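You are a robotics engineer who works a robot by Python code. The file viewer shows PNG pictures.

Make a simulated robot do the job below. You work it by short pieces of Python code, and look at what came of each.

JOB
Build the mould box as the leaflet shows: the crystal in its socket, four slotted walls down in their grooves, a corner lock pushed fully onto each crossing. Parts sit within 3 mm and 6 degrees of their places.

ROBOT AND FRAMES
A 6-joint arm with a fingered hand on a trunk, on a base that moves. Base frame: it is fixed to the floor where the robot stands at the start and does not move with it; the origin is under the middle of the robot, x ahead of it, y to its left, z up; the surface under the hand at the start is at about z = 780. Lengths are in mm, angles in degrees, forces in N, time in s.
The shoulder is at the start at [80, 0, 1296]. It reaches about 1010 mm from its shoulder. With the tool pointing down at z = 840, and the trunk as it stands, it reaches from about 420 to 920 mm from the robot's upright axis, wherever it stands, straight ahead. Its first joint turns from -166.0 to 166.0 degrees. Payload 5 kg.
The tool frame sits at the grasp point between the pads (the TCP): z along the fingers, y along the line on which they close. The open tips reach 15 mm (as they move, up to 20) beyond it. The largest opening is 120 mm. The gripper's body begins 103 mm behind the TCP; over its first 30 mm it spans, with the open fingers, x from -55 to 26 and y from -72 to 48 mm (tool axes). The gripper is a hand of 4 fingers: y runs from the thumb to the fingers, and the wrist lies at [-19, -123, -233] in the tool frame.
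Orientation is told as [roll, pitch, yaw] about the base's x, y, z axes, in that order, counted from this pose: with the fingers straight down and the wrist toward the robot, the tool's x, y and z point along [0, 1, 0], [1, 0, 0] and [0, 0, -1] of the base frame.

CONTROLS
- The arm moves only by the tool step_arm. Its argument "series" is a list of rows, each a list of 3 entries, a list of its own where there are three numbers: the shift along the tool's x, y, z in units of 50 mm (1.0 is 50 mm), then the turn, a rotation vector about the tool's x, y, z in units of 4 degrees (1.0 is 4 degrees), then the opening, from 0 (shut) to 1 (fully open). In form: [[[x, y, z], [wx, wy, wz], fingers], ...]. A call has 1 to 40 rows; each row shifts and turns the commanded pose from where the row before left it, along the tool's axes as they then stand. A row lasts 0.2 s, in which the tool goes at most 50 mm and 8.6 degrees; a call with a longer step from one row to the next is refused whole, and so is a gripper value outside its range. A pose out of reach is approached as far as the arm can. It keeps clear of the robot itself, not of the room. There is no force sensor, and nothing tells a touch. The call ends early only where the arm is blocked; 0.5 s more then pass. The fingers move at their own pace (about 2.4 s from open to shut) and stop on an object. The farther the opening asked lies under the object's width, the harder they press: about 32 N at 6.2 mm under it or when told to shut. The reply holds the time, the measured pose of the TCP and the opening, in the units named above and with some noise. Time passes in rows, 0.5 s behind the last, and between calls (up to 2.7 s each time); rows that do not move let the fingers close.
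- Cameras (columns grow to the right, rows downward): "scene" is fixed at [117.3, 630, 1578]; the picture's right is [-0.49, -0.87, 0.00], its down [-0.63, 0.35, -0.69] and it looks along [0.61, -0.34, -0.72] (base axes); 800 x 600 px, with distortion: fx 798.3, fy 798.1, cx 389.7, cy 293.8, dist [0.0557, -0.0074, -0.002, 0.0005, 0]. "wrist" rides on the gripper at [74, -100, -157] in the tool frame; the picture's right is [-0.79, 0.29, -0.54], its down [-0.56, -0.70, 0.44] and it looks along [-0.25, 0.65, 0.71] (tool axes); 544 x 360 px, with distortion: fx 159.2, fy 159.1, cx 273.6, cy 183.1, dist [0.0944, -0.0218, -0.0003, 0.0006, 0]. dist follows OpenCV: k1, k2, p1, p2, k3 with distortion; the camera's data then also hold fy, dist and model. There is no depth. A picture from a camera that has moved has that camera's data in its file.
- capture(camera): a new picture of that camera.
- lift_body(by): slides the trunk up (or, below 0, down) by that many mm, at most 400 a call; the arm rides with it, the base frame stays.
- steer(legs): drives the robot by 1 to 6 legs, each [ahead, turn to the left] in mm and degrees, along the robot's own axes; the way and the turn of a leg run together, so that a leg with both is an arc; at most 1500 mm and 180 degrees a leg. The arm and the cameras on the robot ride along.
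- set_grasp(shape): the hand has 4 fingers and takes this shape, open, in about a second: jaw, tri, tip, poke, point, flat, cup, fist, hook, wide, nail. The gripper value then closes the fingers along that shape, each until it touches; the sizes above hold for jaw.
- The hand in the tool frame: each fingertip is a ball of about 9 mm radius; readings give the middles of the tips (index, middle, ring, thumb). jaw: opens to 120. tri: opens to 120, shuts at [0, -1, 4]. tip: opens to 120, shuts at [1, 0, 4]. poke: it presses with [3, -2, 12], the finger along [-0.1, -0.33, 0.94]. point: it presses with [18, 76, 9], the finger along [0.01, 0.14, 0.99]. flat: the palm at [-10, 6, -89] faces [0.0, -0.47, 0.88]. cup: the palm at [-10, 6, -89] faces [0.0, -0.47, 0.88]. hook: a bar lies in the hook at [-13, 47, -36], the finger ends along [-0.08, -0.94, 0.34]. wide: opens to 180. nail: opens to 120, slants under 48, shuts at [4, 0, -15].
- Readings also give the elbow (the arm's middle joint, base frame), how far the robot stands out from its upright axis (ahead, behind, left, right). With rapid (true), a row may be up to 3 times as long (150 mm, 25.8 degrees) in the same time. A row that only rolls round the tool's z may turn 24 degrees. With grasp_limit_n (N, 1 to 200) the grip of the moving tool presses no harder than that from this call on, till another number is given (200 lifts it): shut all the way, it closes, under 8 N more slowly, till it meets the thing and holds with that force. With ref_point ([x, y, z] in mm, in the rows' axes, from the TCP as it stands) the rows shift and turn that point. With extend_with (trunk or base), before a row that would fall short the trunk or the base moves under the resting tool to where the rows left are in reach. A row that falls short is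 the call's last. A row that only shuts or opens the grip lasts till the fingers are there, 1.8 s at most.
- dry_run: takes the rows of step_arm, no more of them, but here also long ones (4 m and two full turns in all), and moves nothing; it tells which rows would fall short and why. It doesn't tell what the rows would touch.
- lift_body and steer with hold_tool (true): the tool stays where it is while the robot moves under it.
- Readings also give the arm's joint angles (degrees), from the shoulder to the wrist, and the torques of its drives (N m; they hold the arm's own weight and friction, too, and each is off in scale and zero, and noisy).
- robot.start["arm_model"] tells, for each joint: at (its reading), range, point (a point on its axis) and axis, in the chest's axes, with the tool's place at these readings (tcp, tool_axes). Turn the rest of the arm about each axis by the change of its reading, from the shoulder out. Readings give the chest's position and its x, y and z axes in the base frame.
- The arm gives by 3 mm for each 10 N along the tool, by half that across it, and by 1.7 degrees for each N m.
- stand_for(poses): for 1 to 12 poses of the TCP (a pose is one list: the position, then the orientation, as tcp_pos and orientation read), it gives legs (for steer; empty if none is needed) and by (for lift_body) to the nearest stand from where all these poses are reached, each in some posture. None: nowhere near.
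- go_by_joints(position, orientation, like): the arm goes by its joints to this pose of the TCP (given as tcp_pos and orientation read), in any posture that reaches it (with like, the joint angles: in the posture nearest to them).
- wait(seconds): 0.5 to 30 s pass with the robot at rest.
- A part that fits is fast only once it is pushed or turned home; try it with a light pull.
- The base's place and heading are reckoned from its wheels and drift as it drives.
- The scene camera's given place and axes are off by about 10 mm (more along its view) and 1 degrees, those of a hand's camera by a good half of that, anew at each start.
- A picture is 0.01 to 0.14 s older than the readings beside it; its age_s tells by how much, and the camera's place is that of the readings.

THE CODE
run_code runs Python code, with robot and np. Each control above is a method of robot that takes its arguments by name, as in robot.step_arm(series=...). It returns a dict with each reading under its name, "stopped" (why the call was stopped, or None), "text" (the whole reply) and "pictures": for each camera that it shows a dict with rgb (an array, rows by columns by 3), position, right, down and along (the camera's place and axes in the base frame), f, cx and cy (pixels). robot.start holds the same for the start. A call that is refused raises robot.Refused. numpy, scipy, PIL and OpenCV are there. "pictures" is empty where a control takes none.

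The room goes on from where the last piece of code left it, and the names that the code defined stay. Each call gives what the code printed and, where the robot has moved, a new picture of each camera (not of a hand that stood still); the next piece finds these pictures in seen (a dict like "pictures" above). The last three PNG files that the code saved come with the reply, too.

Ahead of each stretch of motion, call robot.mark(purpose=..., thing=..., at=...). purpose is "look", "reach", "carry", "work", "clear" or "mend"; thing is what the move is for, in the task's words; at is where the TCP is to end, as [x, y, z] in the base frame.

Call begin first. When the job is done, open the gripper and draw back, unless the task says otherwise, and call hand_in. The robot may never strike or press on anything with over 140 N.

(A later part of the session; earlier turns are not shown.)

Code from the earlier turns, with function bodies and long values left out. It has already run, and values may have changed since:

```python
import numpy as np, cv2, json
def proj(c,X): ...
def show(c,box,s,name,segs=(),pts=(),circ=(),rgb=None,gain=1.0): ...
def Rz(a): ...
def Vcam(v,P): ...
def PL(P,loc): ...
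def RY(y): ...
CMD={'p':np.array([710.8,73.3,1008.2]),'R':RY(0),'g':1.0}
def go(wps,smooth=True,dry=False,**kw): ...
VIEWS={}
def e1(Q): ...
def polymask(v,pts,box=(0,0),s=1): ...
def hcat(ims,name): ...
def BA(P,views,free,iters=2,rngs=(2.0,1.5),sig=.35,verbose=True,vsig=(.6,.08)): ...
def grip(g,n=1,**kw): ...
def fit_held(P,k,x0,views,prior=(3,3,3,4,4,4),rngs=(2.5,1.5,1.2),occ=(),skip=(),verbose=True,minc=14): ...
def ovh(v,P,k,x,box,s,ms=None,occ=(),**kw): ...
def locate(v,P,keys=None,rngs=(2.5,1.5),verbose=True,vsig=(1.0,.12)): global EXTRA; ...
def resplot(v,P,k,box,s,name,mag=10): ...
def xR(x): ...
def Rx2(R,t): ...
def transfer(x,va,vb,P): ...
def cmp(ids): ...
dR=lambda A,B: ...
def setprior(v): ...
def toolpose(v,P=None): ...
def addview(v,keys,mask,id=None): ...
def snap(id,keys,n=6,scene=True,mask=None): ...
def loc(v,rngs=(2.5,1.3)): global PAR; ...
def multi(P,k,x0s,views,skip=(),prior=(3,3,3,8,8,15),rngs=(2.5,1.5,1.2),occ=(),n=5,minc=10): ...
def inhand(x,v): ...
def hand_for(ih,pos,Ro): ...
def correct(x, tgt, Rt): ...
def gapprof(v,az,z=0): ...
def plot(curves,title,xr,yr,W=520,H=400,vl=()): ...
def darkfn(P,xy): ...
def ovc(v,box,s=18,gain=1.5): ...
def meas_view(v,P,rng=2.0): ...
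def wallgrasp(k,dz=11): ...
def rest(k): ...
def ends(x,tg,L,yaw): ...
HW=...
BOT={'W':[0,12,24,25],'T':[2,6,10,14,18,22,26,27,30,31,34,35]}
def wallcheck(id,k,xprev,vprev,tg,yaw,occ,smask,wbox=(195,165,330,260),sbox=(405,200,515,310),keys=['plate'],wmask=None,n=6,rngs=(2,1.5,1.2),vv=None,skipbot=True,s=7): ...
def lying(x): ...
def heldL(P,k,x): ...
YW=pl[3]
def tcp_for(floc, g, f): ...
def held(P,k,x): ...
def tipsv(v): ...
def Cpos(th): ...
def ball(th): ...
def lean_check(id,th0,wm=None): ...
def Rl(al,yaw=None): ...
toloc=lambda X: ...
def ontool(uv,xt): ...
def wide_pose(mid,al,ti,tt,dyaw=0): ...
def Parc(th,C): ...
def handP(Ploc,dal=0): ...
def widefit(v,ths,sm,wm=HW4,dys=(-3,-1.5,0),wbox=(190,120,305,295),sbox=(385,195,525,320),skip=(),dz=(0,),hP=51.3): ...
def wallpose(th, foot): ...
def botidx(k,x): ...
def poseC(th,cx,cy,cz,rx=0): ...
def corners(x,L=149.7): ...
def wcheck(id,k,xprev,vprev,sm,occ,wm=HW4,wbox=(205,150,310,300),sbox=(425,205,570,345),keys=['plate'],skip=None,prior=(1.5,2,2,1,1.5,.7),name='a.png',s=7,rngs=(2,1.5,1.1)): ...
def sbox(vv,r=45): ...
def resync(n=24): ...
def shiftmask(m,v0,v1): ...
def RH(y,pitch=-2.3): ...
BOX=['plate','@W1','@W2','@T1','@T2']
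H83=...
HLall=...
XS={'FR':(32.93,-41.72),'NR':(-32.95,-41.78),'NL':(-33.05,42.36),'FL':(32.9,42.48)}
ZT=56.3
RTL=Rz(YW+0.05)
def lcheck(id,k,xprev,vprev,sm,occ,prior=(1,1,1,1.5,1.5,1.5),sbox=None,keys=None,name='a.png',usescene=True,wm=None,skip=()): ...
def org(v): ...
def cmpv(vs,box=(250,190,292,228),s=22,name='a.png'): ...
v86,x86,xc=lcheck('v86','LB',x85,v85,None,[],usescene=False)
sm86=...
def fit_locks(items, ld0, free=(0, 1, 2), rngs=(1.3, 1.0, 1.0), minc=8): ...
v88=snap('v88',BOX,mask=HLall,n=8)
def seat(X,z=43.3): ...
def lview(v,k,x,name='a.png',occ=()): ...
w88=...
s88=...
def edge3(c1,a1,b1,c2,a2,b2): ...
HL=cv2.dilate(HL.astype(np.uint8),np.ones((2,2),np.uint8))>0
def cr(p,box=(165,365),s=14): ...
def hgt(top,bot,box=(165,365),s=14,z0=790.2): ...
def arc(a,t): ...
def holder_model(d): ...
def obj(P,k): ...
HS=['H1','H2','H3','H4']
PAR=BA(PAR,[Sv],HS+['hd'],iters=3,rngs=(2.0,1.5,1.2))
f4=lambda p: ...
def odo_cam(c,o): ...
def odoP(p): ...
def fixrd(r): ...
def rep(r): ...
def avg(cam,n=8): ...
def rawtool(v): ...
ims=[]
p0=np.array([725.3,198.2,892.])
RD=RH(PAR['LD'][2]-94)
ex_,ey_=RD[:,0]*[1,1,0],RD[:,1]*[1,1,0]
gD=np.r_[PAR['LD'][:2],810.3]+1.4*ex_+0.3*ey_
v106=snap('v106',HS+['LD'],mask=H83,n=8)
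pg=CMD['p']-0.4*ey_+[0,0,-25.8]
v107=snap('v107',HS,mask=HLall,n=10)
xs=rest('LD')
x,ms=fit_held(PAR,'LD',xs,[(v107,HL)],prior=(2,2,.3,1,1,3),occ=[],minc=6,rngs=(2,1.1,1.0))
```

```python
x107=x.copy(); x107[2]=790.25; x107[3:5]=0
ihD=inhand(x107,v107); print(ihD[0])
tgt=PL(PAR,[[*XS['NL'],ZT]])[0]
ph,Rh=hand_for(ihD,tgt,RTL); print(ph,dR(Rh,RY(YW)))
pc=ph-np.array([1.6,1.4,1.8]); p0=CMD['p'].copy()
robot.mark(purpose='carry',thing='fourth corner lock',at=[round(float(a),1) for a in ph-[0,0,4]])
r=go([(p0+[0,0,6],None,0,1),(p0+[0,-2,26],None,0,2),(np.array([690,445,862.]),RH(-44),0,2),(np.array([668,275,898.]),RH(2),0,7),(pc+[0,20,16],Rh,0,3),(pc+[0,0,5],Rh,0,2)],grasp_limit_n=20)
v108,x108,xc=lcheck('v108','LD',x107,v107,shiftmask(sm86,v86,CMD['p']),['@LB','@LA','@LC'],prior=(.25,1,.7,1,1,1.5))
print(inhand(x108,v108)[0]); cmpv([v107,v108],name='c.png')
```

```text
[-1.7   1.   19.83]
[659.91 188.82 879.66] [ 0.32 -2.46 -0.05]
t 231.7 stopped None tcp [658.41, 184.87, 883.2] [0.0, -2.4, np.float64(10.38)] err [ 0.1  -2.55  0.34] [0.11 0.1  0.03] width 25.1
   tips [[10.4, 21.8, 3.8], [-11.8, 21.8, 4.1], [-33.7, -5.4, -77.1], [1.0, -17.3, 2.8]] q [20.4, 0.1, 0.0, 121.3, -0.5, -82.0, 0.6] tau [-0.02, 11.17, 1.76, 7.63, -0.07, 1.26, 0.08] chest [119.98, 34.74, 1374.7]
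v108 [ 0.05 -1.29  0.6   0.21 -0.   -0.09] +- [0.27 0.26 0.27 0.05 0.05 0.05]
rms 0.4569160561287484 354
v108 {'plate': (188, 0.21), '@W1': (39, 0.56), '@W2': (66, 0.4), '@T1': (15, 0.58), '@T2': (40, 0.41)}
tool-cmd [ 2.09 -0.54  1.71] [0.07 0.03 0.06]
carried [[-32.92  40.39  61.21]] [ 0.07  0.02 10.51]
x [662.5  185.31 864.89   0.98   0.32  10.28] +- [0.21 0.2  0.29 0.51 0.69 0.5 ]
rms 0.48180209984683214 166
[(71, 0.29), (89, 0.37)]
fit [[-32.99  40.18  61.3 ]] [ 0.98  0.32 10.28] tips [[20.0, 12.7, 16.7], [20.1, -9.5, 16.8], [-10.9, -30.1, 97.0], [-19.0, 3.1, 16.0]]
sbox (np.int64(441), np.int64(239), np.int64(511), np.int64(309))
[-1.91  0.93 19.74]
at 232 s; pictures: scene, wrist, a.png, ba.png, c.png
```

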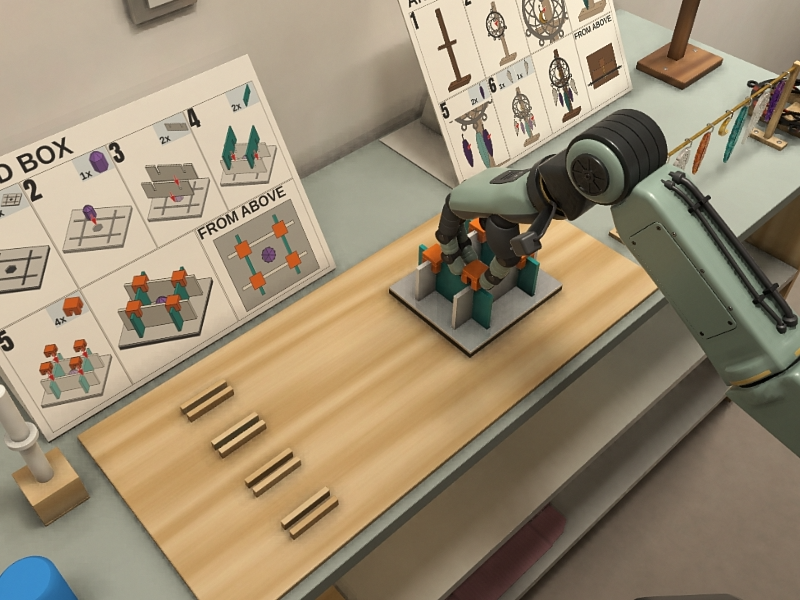

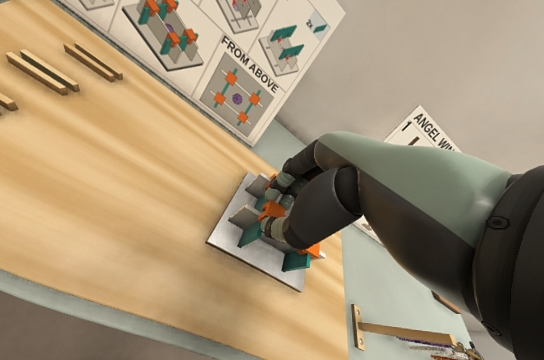

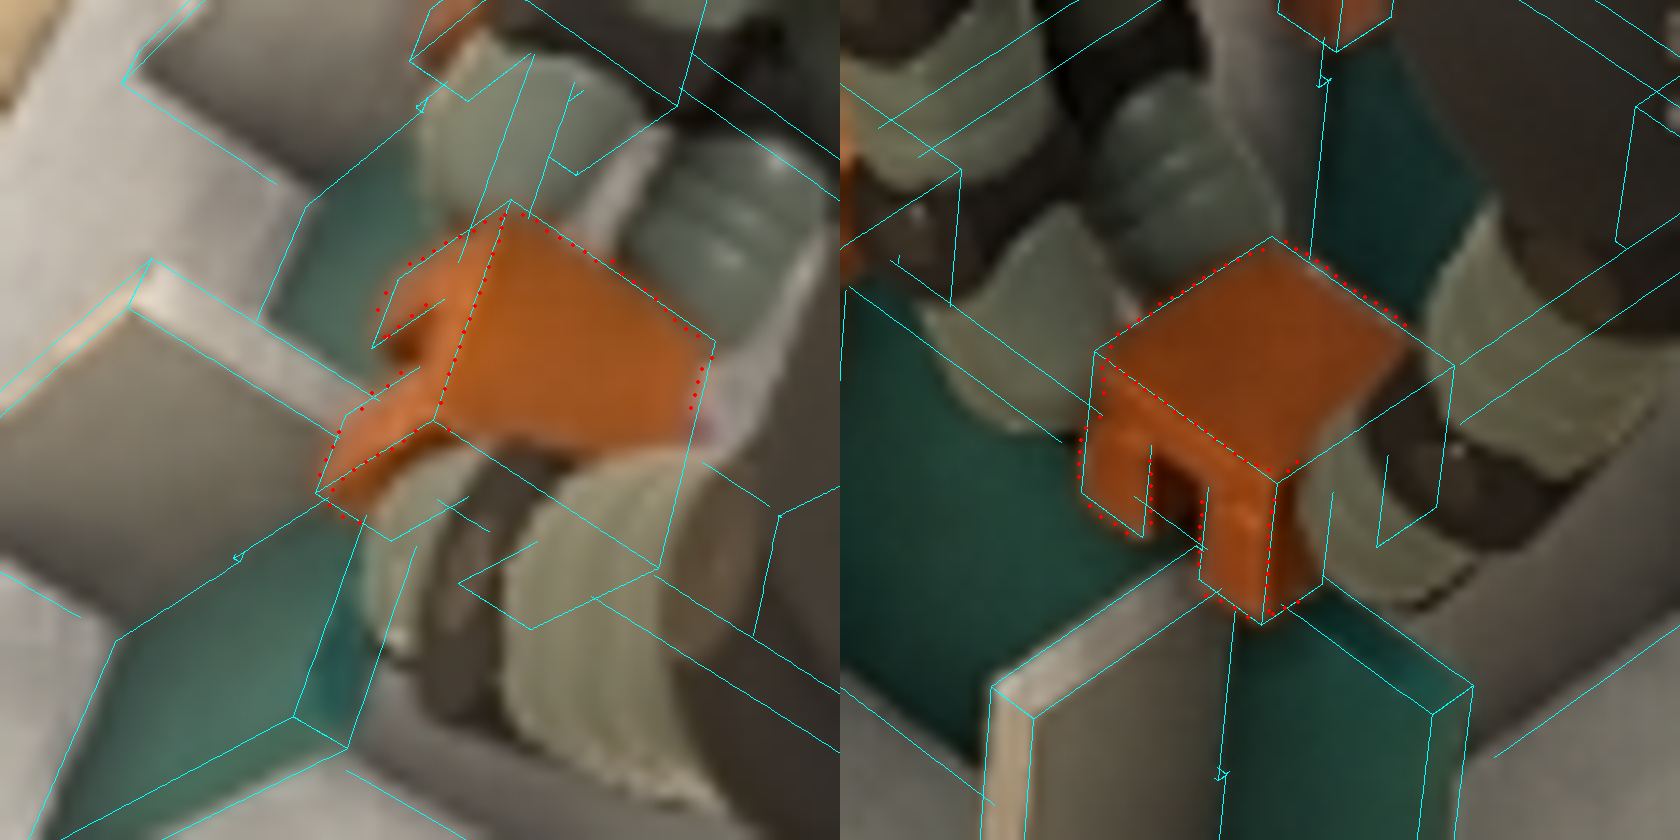

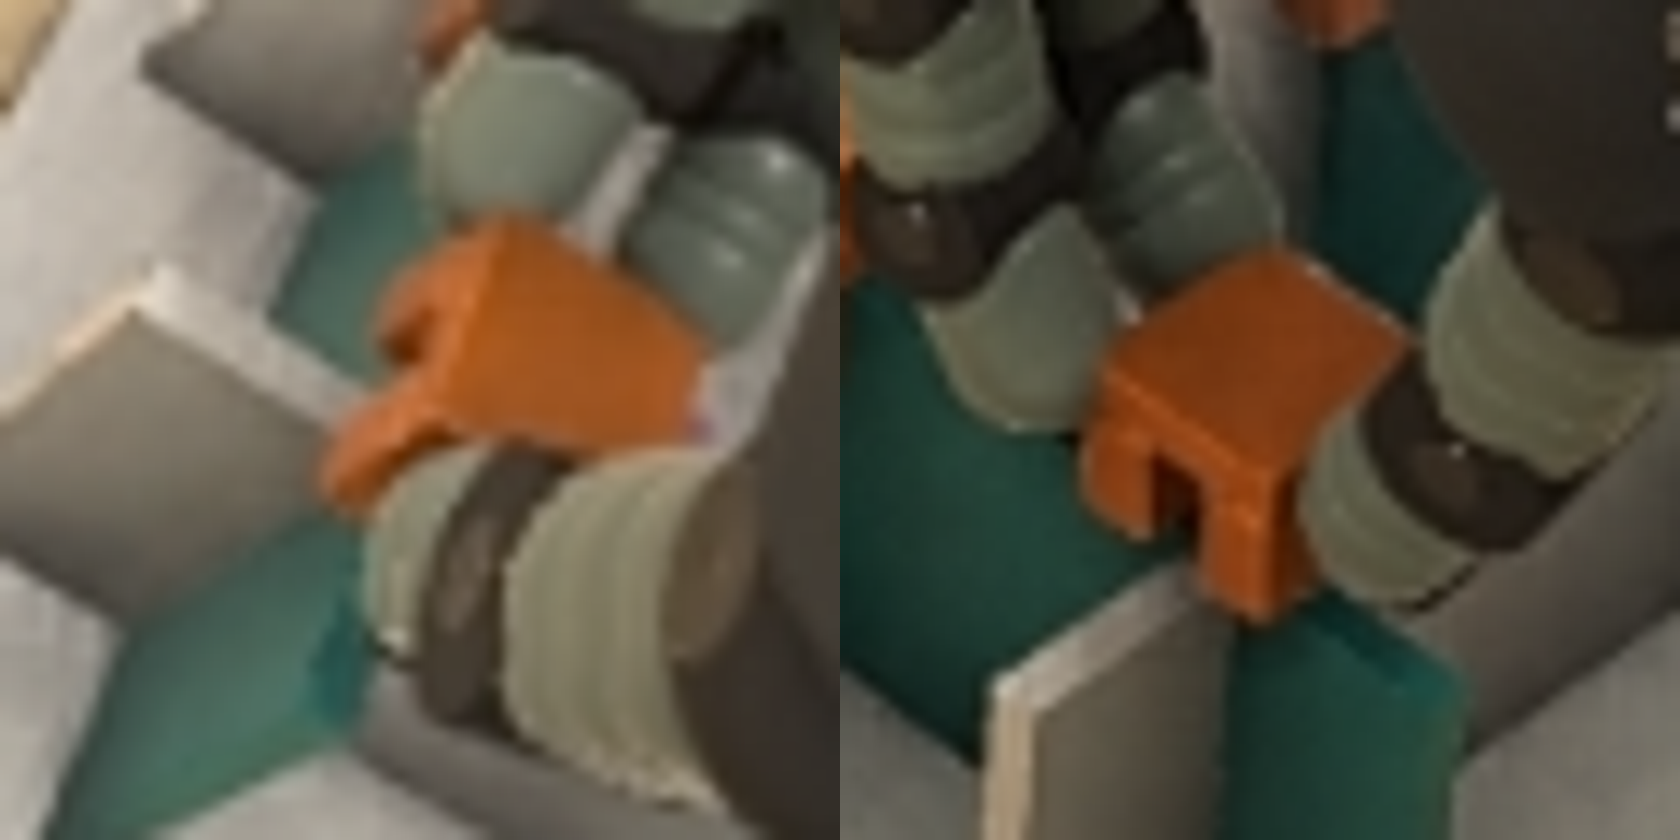

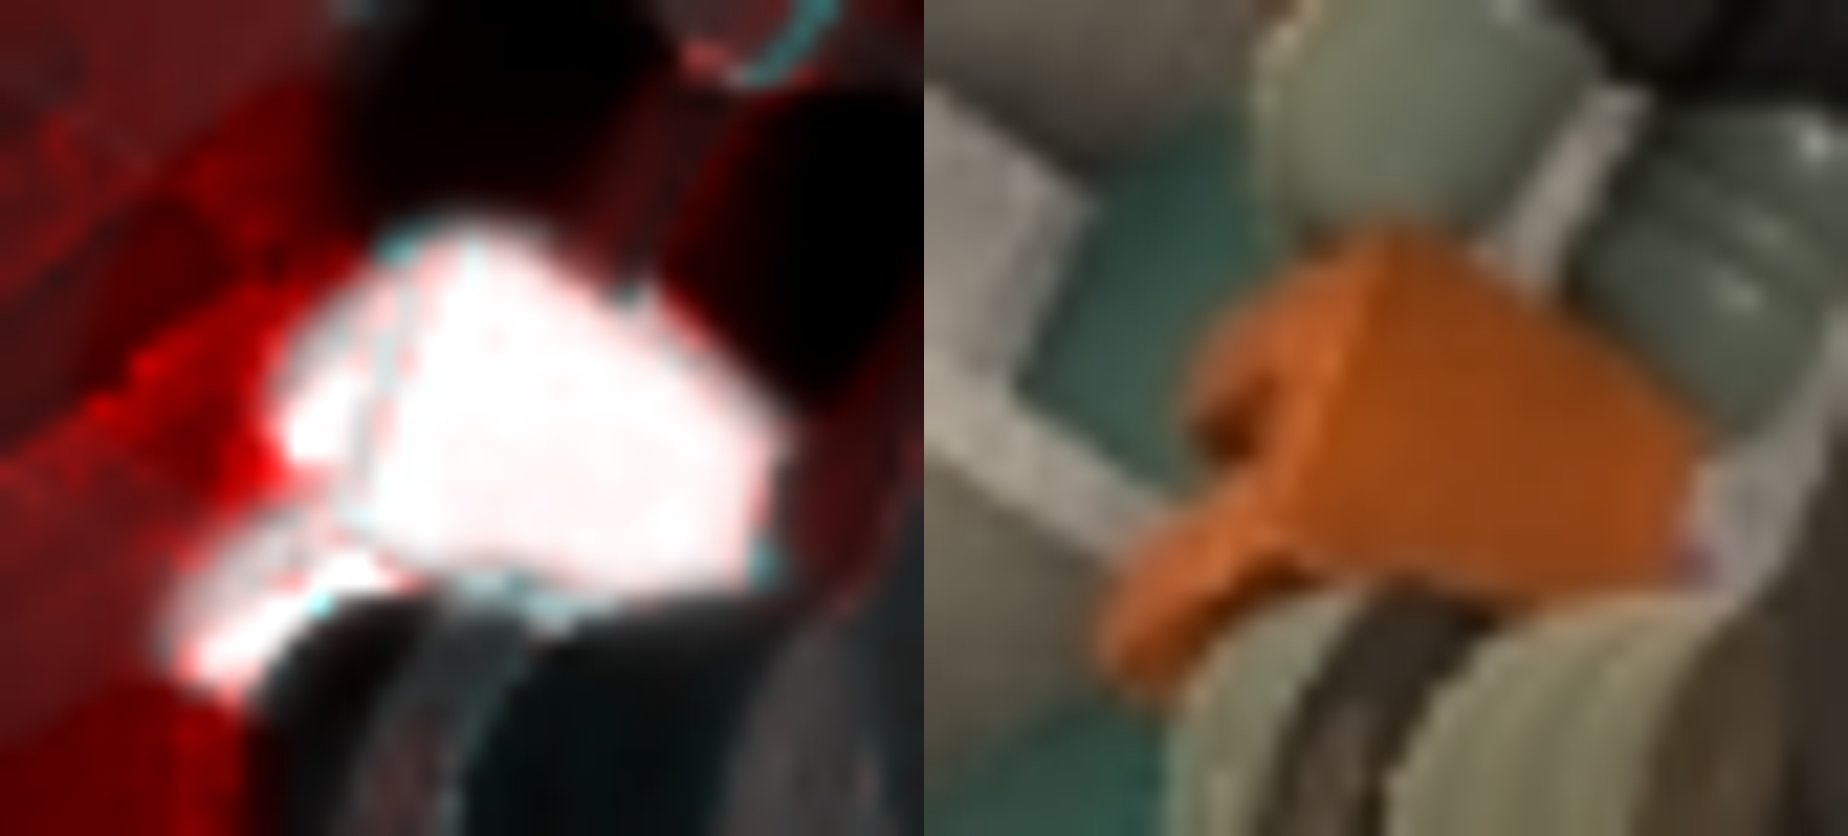

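```python
sm108=polymask(v108['S'],[(0,0),(840,0),(840,330),(680,520),(620,610),(520,615),(470,640),(350,600),(230,520),(230,430),(120,420),(0,290)],(441,239),12)
big=np.zeros((600,800),bool); big[:262,:]=True; big[:285,495:]=True; big[:250]=True
res_={}
for k in ('W2','T1'):
    x,ms=fit_held(PAR,k,PAR['@'+k],[(v108,HLall|HL|polymask(v108,[(300,470),(360,260),(510,180),(730,330),(690,460),(380,540)],(235,185),14)),(v108['S'],sm108|big)],prior=(.6,.6,.2,.6,.6,.3),occ=['plate','@LB','@LA','@LC']+[o for o in BOX[1:] if o!='@'+k],minc=8,rngs=(1.3,1.0),skip=BOT[k[0]],verbose=False)
    h=PAR['wd' if k[0]=='W' else 'td']; d=np.array([0,h[3],h[1]])
    print(k,toloc(x[:3]),x[3:],'top at crossing',toloc(x[:3]+xR(x)@d),[len(m) for m in ms]); res_[k]=toloc(x[:3]+xR(x)@d)[0]
tx=np.array([.5*res_['W2'][0]+.5*XS['NL'][0],.5*res_['T1'][1]+.5*XS['NL'][1]]); print(tx)
xa=np.r_[PL(PAR,[[-32.96,40.28,61.27]])[0],0.5,0.15,10.4]
d=np.clip(tx-[-32.96,40.28],-3,3)
pA=CMD['p']+Rz(YW)@np.array([d[0],d[1]-0.3,-3.2])
r=go([(pA,None,0,2)],grasp_limit_n=20)
v109,x109,xc=lcheck('v109','LD',xa,v108,shiftmask(sm86,v86,CMD['p']),['@LB','@LA','@LC'],prior=(.25,1,.7,1,1,1))
```

```text
W2 [[-32.58   0.17  -3.3 ]] [ 0.2   0.01 10.66] top at crossing [[-32.75  42.03  56.42]] [99, 103]
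T1 [[ 0.3  42.69 -2.97]] [  0.18  -0.31 100.45] top at crossing [[-32.39  42.34  56.44]] [34, 95]
[-32.9   42.35]
t 232.7 stopped None tcp [659.38, 188.57, 879.7] [-0.1, -2.3, np.float64(10.28)] err [ 1.33 -0.6   0.04] [-0.01  0.18 -0.08] width 25.1
   tips [[10.4, 21.8, 3.8], [-11.8, 21.8, 4.1], [-33.7, -5.4, -77.1], [1.0, -17.3, 2.8]] q [19.8, -0.1, 0.0, 120.7, -0.9, -81.3, 1.1] tau [0.48, 11.17, 2.18, 7.79, 0.07, 1.39, 0.0] chest [119.98, 34.84, 1374.7]
v109 [ 0.15 -0.71  0.71  0.14  0.   -0.12] +- [0.27 0.26 0.27 0.05 0.05 0.05]
rms 0.4299621713502212 352
v109 {'plate': (189, 0.22), '@W1': (36, 0.58), '@W2': (65, 0.39), '@T1': (12, 0.59), '@T2': (44, 0.39)}
tool-cmd [1.98 0.56 0.58] [ 0.01 -0.1   0.02]
carried [[-32.78  43.12  56.94]] [ 0.42  0.03 10.36]
x [662.22 188.43 860.29   1.77   0.66  11.01] +- [0.21 0.19 0.28 0.49 0.66 0.47]
rms 0.43550673814660984 168
[(72, 0.27), (90, 0.3)]
fit [[-32.7  43.3  56.7]] [ 1.77  0.66 11.01] tips [[20.0, 12.4, 17.0], [19.7, -9.8, 17.4], [-12.3, -28.7, 97.6], [-19.2, 3.4, 16.1]]
sbox (np.int64(439), np.int64(243), np.int64(509), np.int64(313))
at 233 s; pictures: scene, wrist, a.png, ba.png
```

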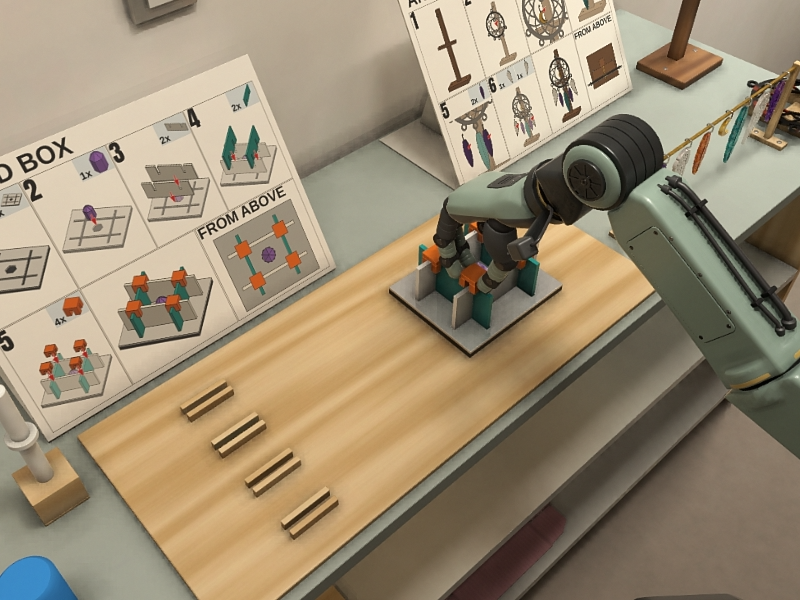

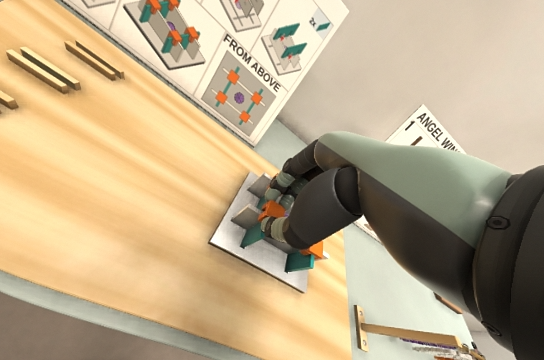

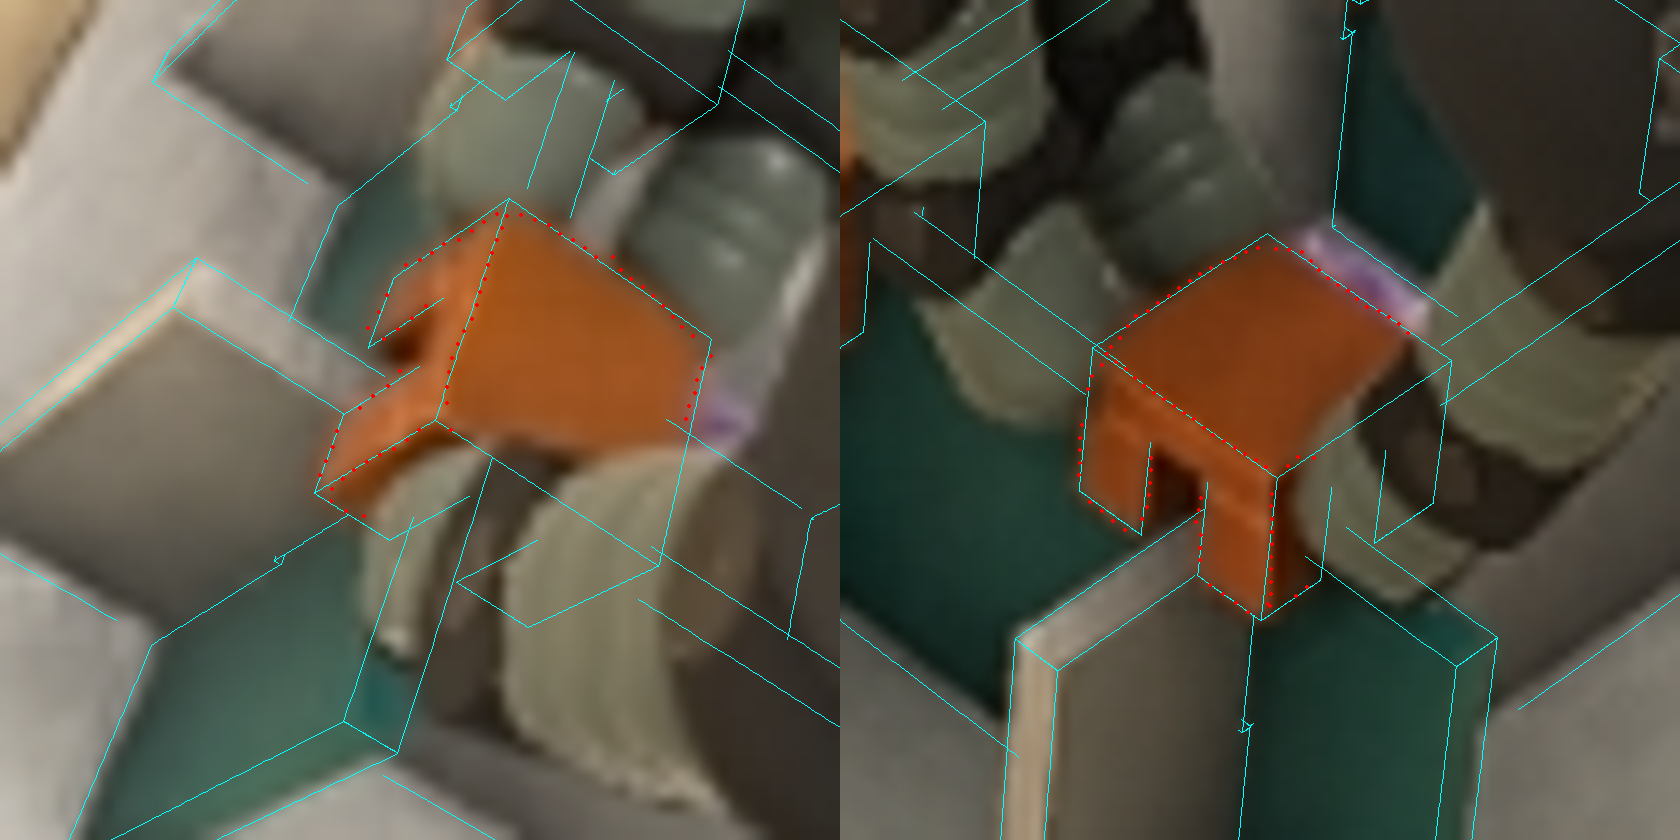

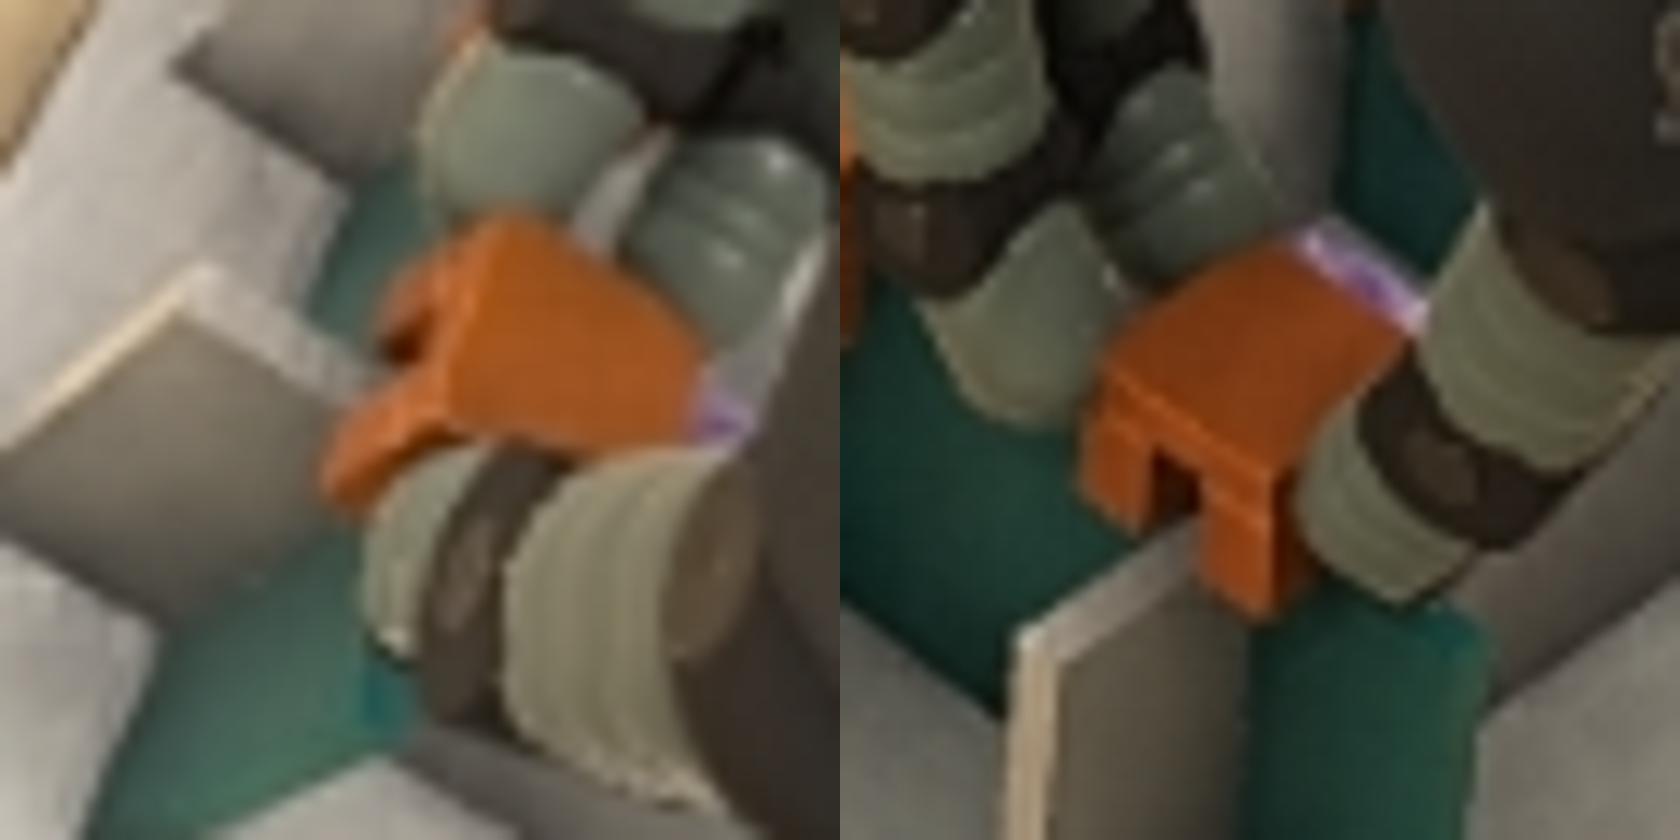

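```python
pA=CMD['p']+Rz(YW)@np.array([-0.1,-0.8,-0.1])
r=go([(pA,None,0,1),(pA-[0,0,4.4],None,0,2)],grasp_limit_n=20)
xa=(x109+xc)/2
v110,x110,xc=lcheck('v110','LD',xa,v109,shiftmask(sm86,v86,CMD['p']),['@LB','@LA','@LC'],prior=(.25,1,.7,1,1,1))
```

```text
t 233.8 stopped None tcp [657.89, 188.26, 875.9] [0.0, -2.4, np.float64(10.28)] err [-0.21 -0.1   0.74] [ 0.11  0.1  -0.07] width 25.1
   tips [[10.4, 21.8, 3.8], [-12.3, 20.5, 4.2], [-33.5, -5.2, -78.2], [0.4, -17.6, 2.9]] q [19.9, -0.4, 0.0, 120.2, -0.9, -80.5, 1.0] tau [-0.08, 11.23, 2.21, 7.39, 0.03, 1.36, 0.11] chest [119.98, 34.84, 1374.7]
v110 [ 0.3  -1.44  0.96  0.21  0.03 -0.07] +- [0.27 0.25 0.26 0.05 0.05 0.05]
rms 0.45451927169527984 354
v110 {'plate': (191, 0.2), '@W1': (38, 0.53), '@W2': (64, 0.36), '@T1': (11, 0.6), '@T2': (44, 0.39)}
tool-cmd [2.1  1.02 0.98] [-0.03 -0.17  0.09]
carried [[-32.61  42.83  52.73]] [ 1.04  0.29 10.75]
x [662.44 187.59 856.1    2.15   1.09  11.75] +- [0.21 0.2  0.28 0.5  0.68 0.47]
rms 0.45750246229563385 165
[(68, 0.3), (91, 0.3)]
fit [[-32.64  42.43  52.51]] [ 2.15  1.09 11.75] tips [[20.0, 12.8, 17.1], [18.2, -9.9, 17.6], [-13.2, -27.1, 98.9], [-19.6, 3.6, 15.8]]
sbox (np.int64(439), np.int64(245), np.int64(509), np.int64(315))
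at 234 s; pictures: scene, wrist, a.png, ba.png
```

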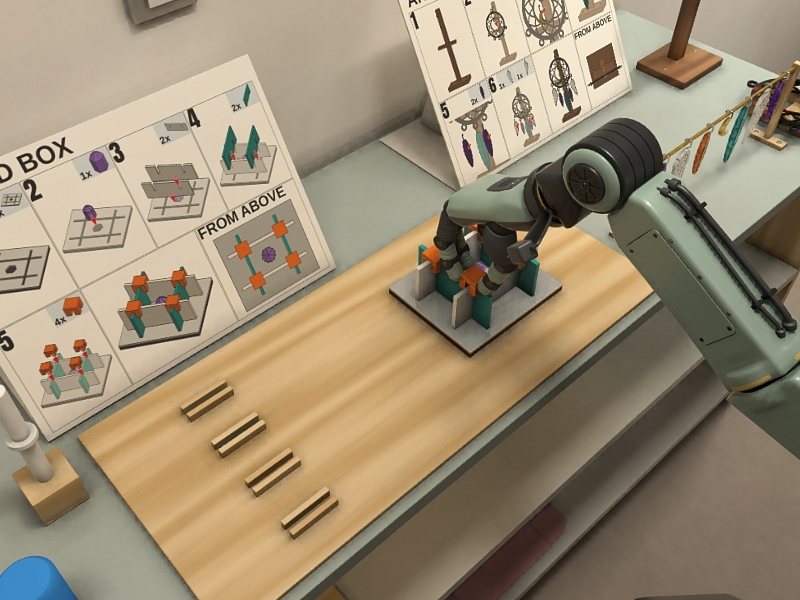

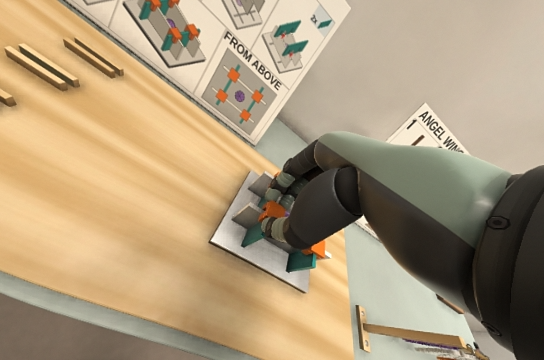

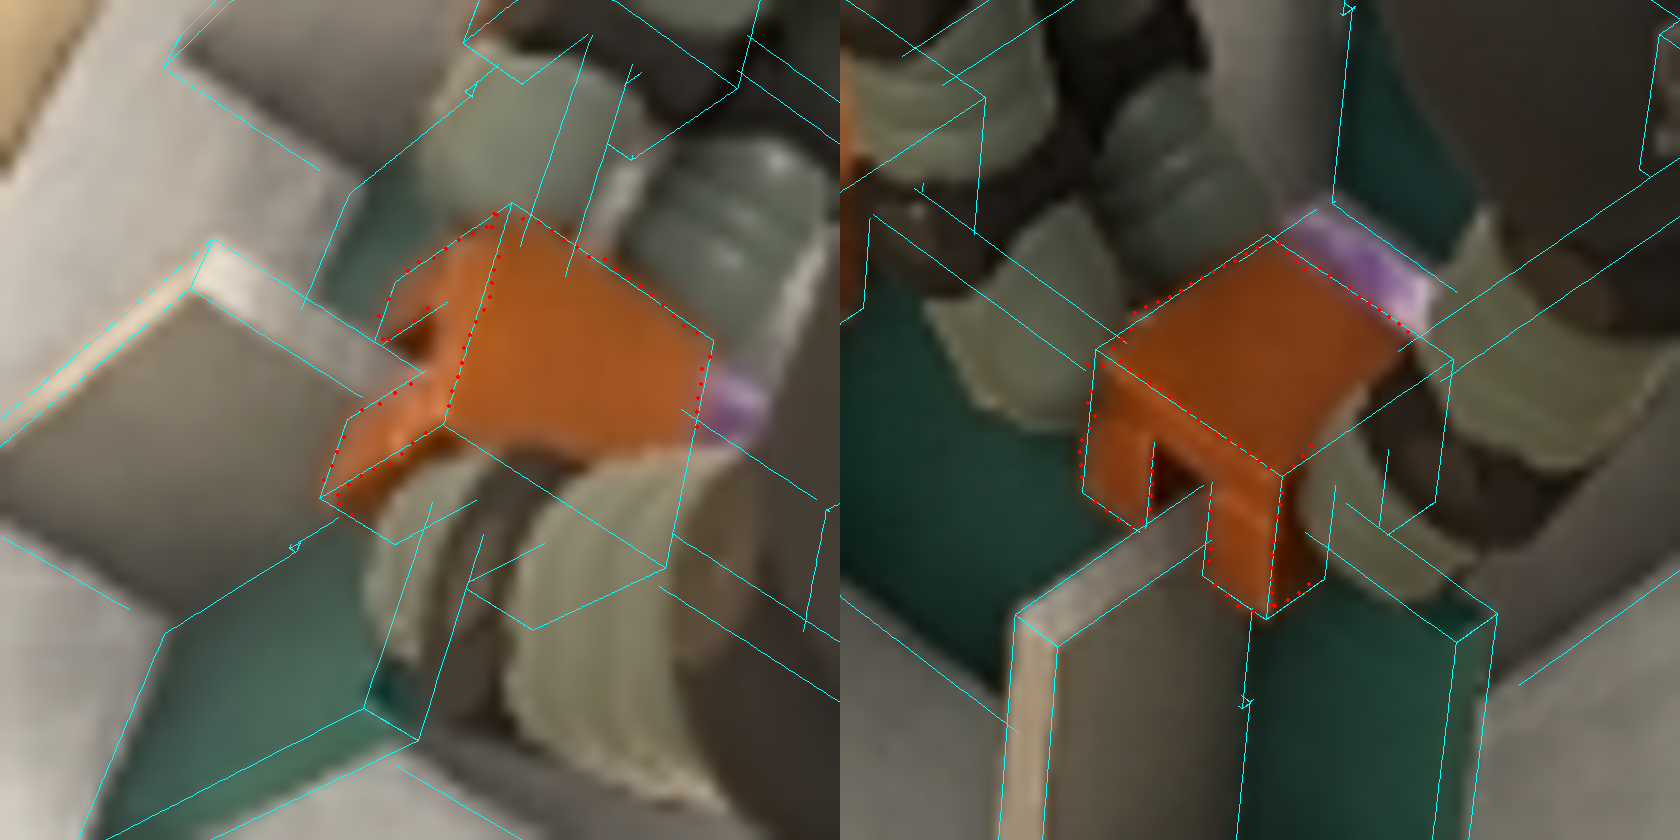

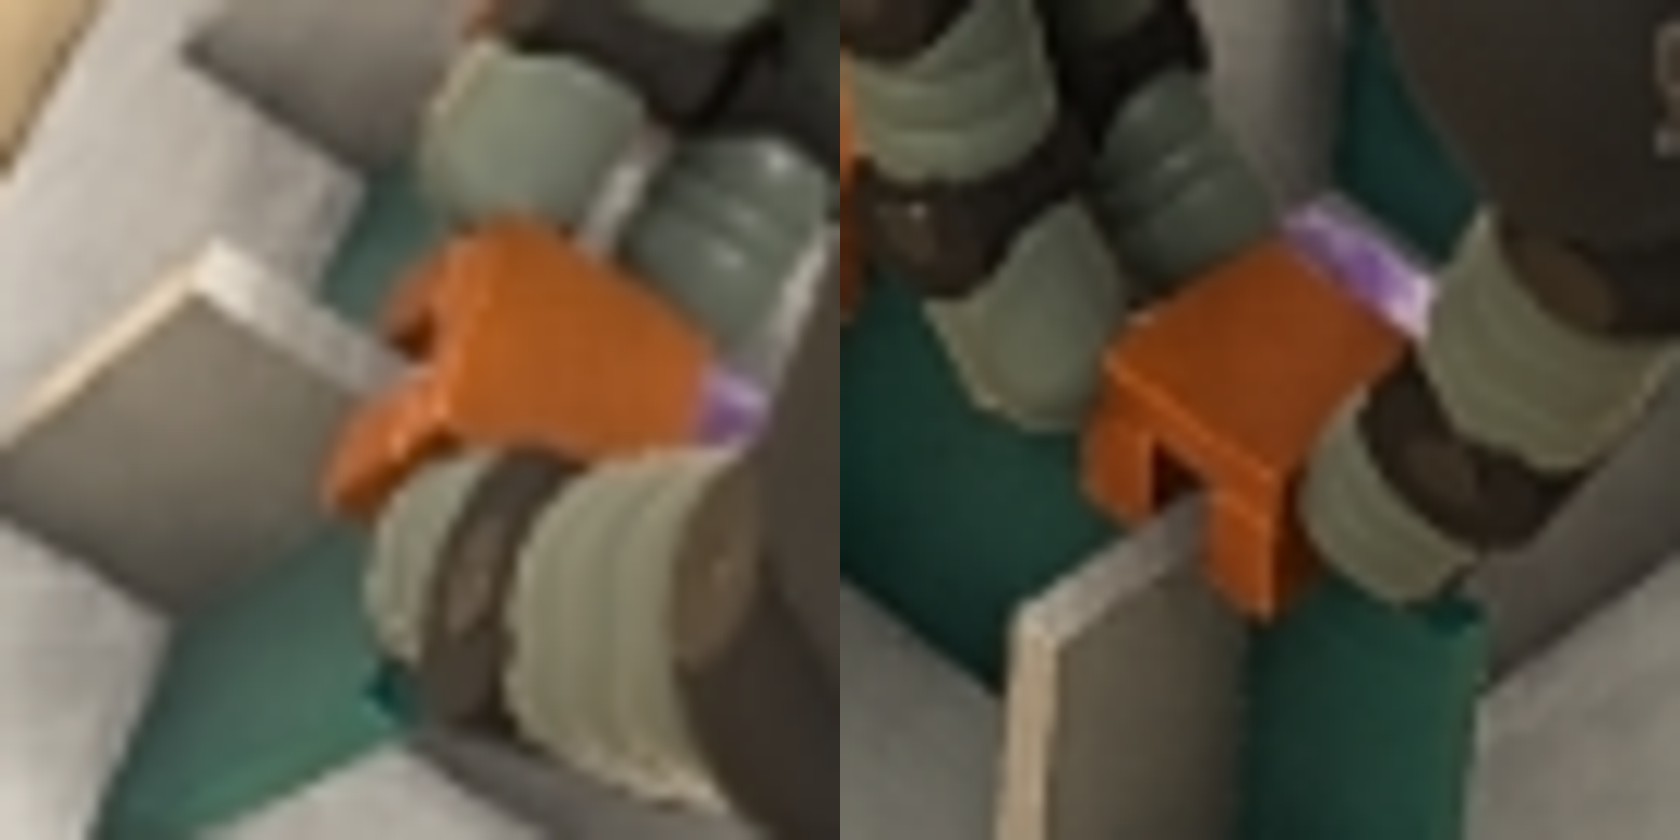

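```python
r=go([(CMD['p']+Rz(YW)@np.array([-0.1,-0.2,-0.5]),None,.15,1),(None,None,.19,1),(None,None,.23,1),(None,None,.27,1)],grasp_limit_n=20)
v111=snap('v111',BOX,mask=HLall,n=8); v111['occ']=BOX+['CS','@LB','@LA','@LC','@LD']; loc(v111)
x,ms=fit_held(PAR,'LD',seat('NL'),[(v111,w88),(v111['S'],shiftmask(s88,v88,CMD['p']))],prior=(.6,.6,2,1.5,1.5,2),occ=['@W2','@T1'],minc=8,rngs=(1.3,1.0))
print(toloc(x[:3]),x[3:]); PAR['@LD']=x
lview(v111,'LD',x)
```

```text
t 235.7 stopped None tcp [657.78, 188.36, 875.9] [0.0, -2.4, np.float64(10.28)] err [-0.25  0.21  1.24] [ 0.11  0.1  -0.07] width 30.5
   tips [[11.9, 24.7, 4.3], [-11.5, 24.6, 5.2], [-32.8, -7.6, -69.6], [-0.9, -25.0, 3.3]] q [19.9, -0.4, 0.0, 120.3, -0.9, -80.5, 1.0] tau [0.36, 11.5, 1.95, 8.03, -0.02, 1.34, 0.0] chest [119.98, 34.84, 1374.7]
v111 [ 0.11 -1.26  1.06  0.19  0.01 -0.06] +- [0.27 0.25 0.26 0.05 0.05 0.05]
rms 0.44572313225990684 353
v111 {'plate': (190, 0.21), '@W1': (38, 0.54), '@W2': (63, 0.41), '@T1': (13, 0.39), '@T2': (43, 0.38)}
tool-cmd [2.01 1.31 1.56] [-0.02 -0.12  0.09]
x [662.56 187.54 846.47   1.69  -0.31  10.99] +- [0.34 0.25 0.42 0.57 0.69 0.54]
rms 0.3648297767354551 162
[(68, 0.31), (88, 0.18)]
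[[-32.53  42.37  42.88]] [ 1.69 -0.31 10.99]
(np.int64(238), np.int64(187), np.int64(298), np.int64(247)) (np.int64(438), np.int64(251), np.int64(508), np.int64(321))
at 236 s; pictures: scene, wrist, a.png, ba.png
```

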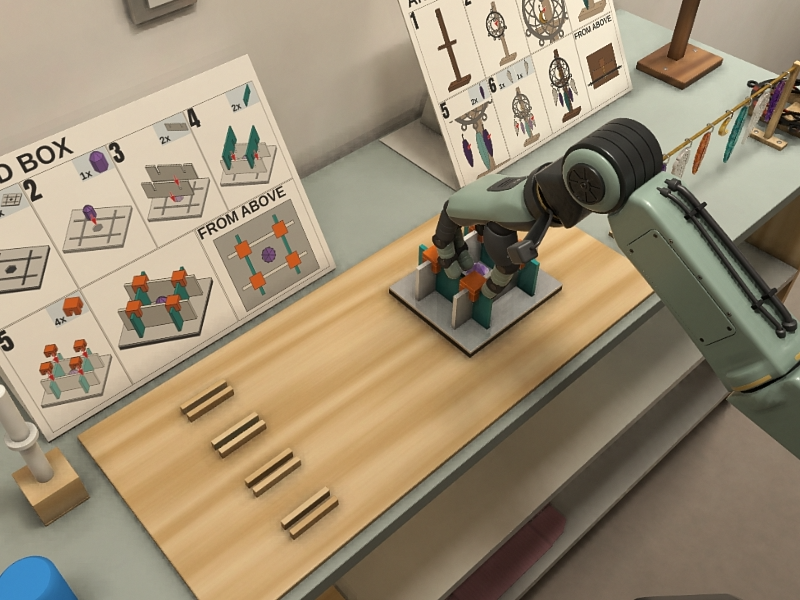

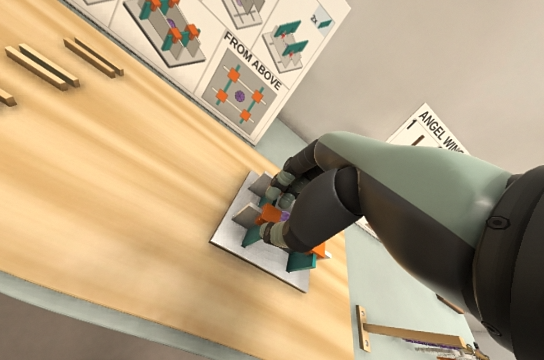

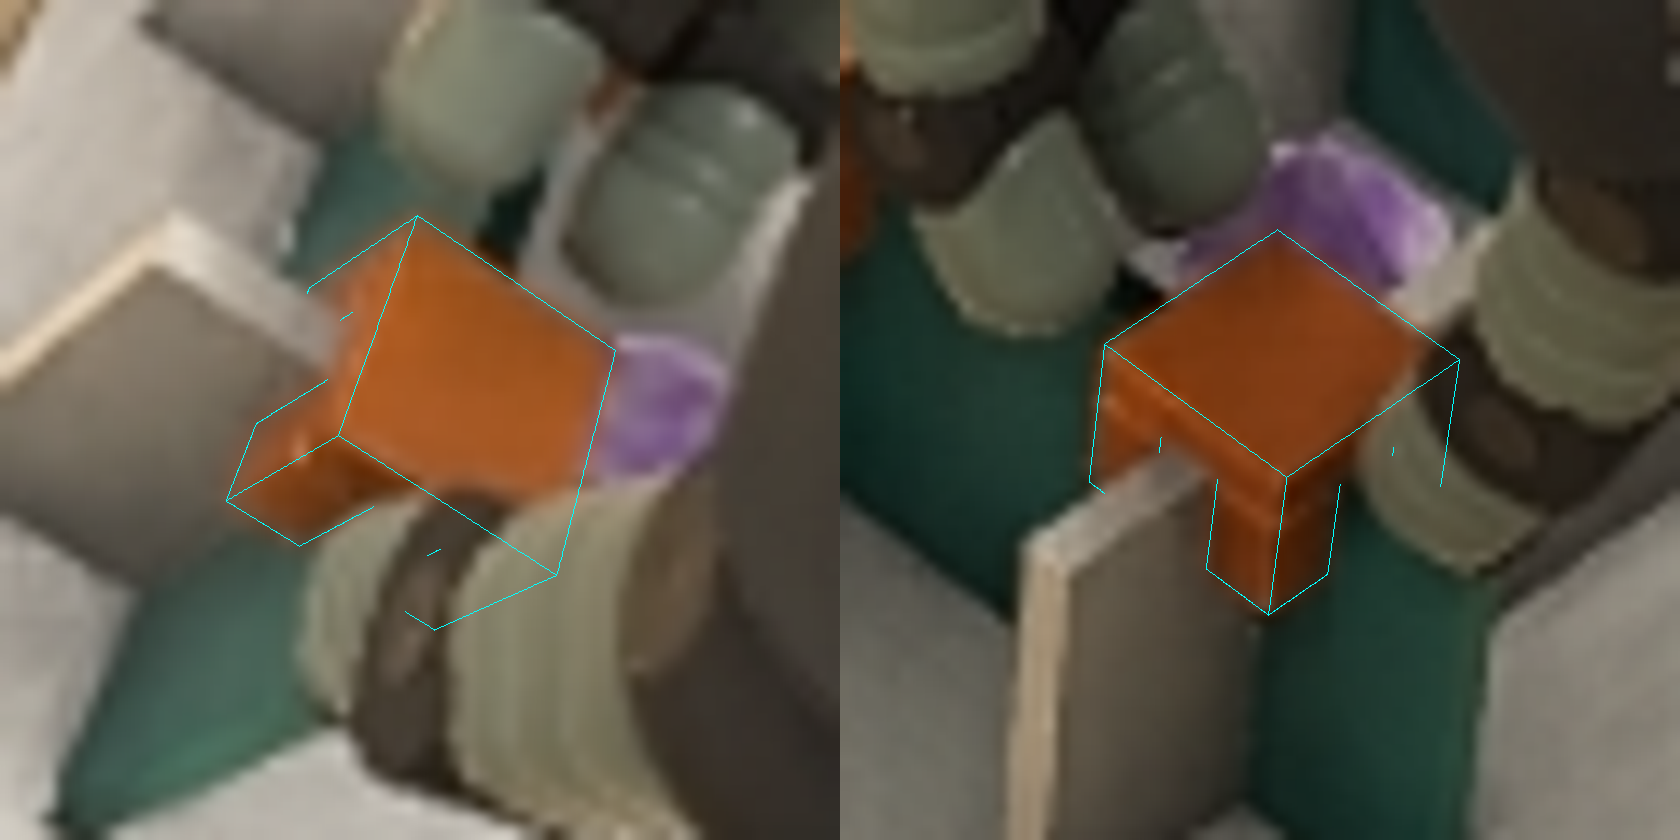

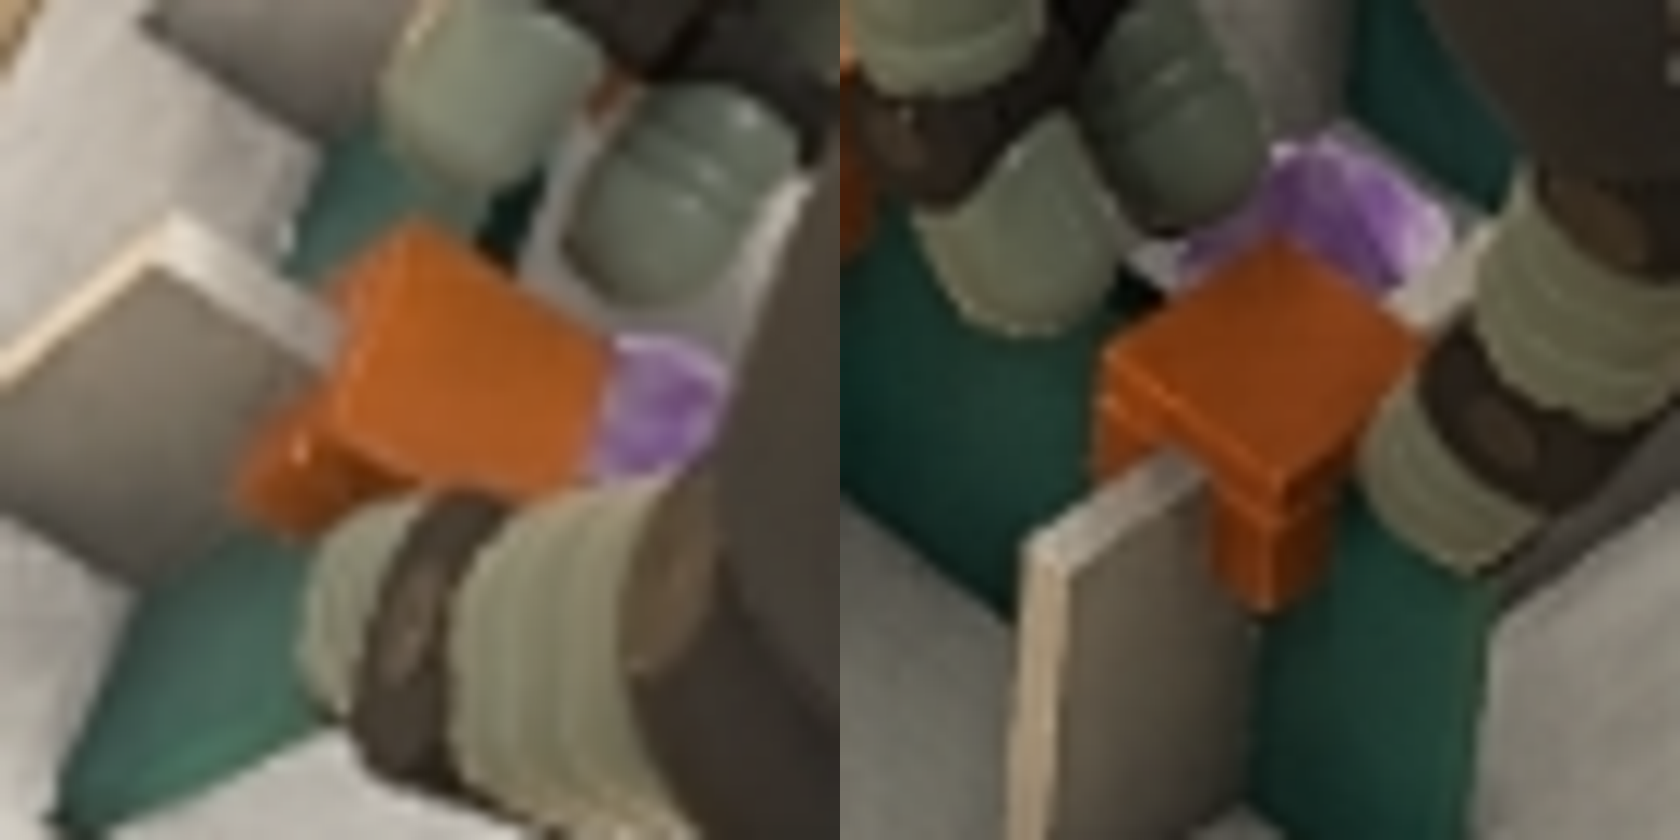

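```python
pc=PL(PAR,[[-32.9,42.2,79.0]])[0]-np.array([1.9,1.2,0.9])
Rp=RH(YW+0.3,-2.2)
print(pc-CMD['p'])
robot.mark(purpose='work',thing='fourth corner lock',at=[round(float(a),1) for a in pc])
r=go([(pc+[0,0,3.5],Rp,.27,2),(None,None,.27,1),(None,None,0,1),(pc-[0,0,5],None,0,2),(pc-[1.0,1.1,18],None,0,3)],grasp_limit_n=20)
v112=snap('v112',BOX,mask=HLall|HW,n=6); v112['occ']=BOX+['CS','@LB','@LA','@LC','@LD']; loc(v112)
lview(v112,'LD',PAR['@LD'])
print(toloc(tipsv(v112)))
```

```text
[ 2.29 -2.04  7.03]
t 239.6 stopped None tcp [660.4, 185.48, 880.1] [0.2, -3.0, np.float64(10.78)] err [ 1.07  0.47 16.41] [ 0.35 -0.75  0.09] width 0.0
   tips [[11.6, 3.3, 3.7], [-11.7, 2.3, 3.7], [-33.3, -6.1, -75.5], [-0.7, -3.8, 1.7]] q [20.8, -0.2, 0.0, 120.2, 0.3, -80.1, -0.1] tau [0.23, -1.85, 1.82, -4.73, -0.73, -1.27, -0.38] chest [115.89, 33.81, 1375.9]
v112 [ 0.13 -1.15  0.02  0.14  0.02  0.02] +- [0.27 0.26 0.28 0.05 0.06 0.06]
rms 0.6004182529104652 325
v112 {'plate': (164, 0.47), '@W1': (39, 0.6), '@W2': (62, 0.39), '@T1': (13, 0.57), '@T2': (41, 0.72)}
tool-cmd [ 0.85  1.14 16.97] [ 0.38 -1.01  0.19]
(np.int64(234), np.int64(186), np.int64(294), np.int64(246)) (np.int64(438), np.int64(251), np.int64(508), np.int64(321))
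[[-31.72  53.07  73.6 ]
 [-32.52  29.76  73.47]
 [-45.23   7.81 152.  ]
 [-38.82  40.7   75.16]]
at 240 s; pictures: scene, wrist, a.png, ba.png
```

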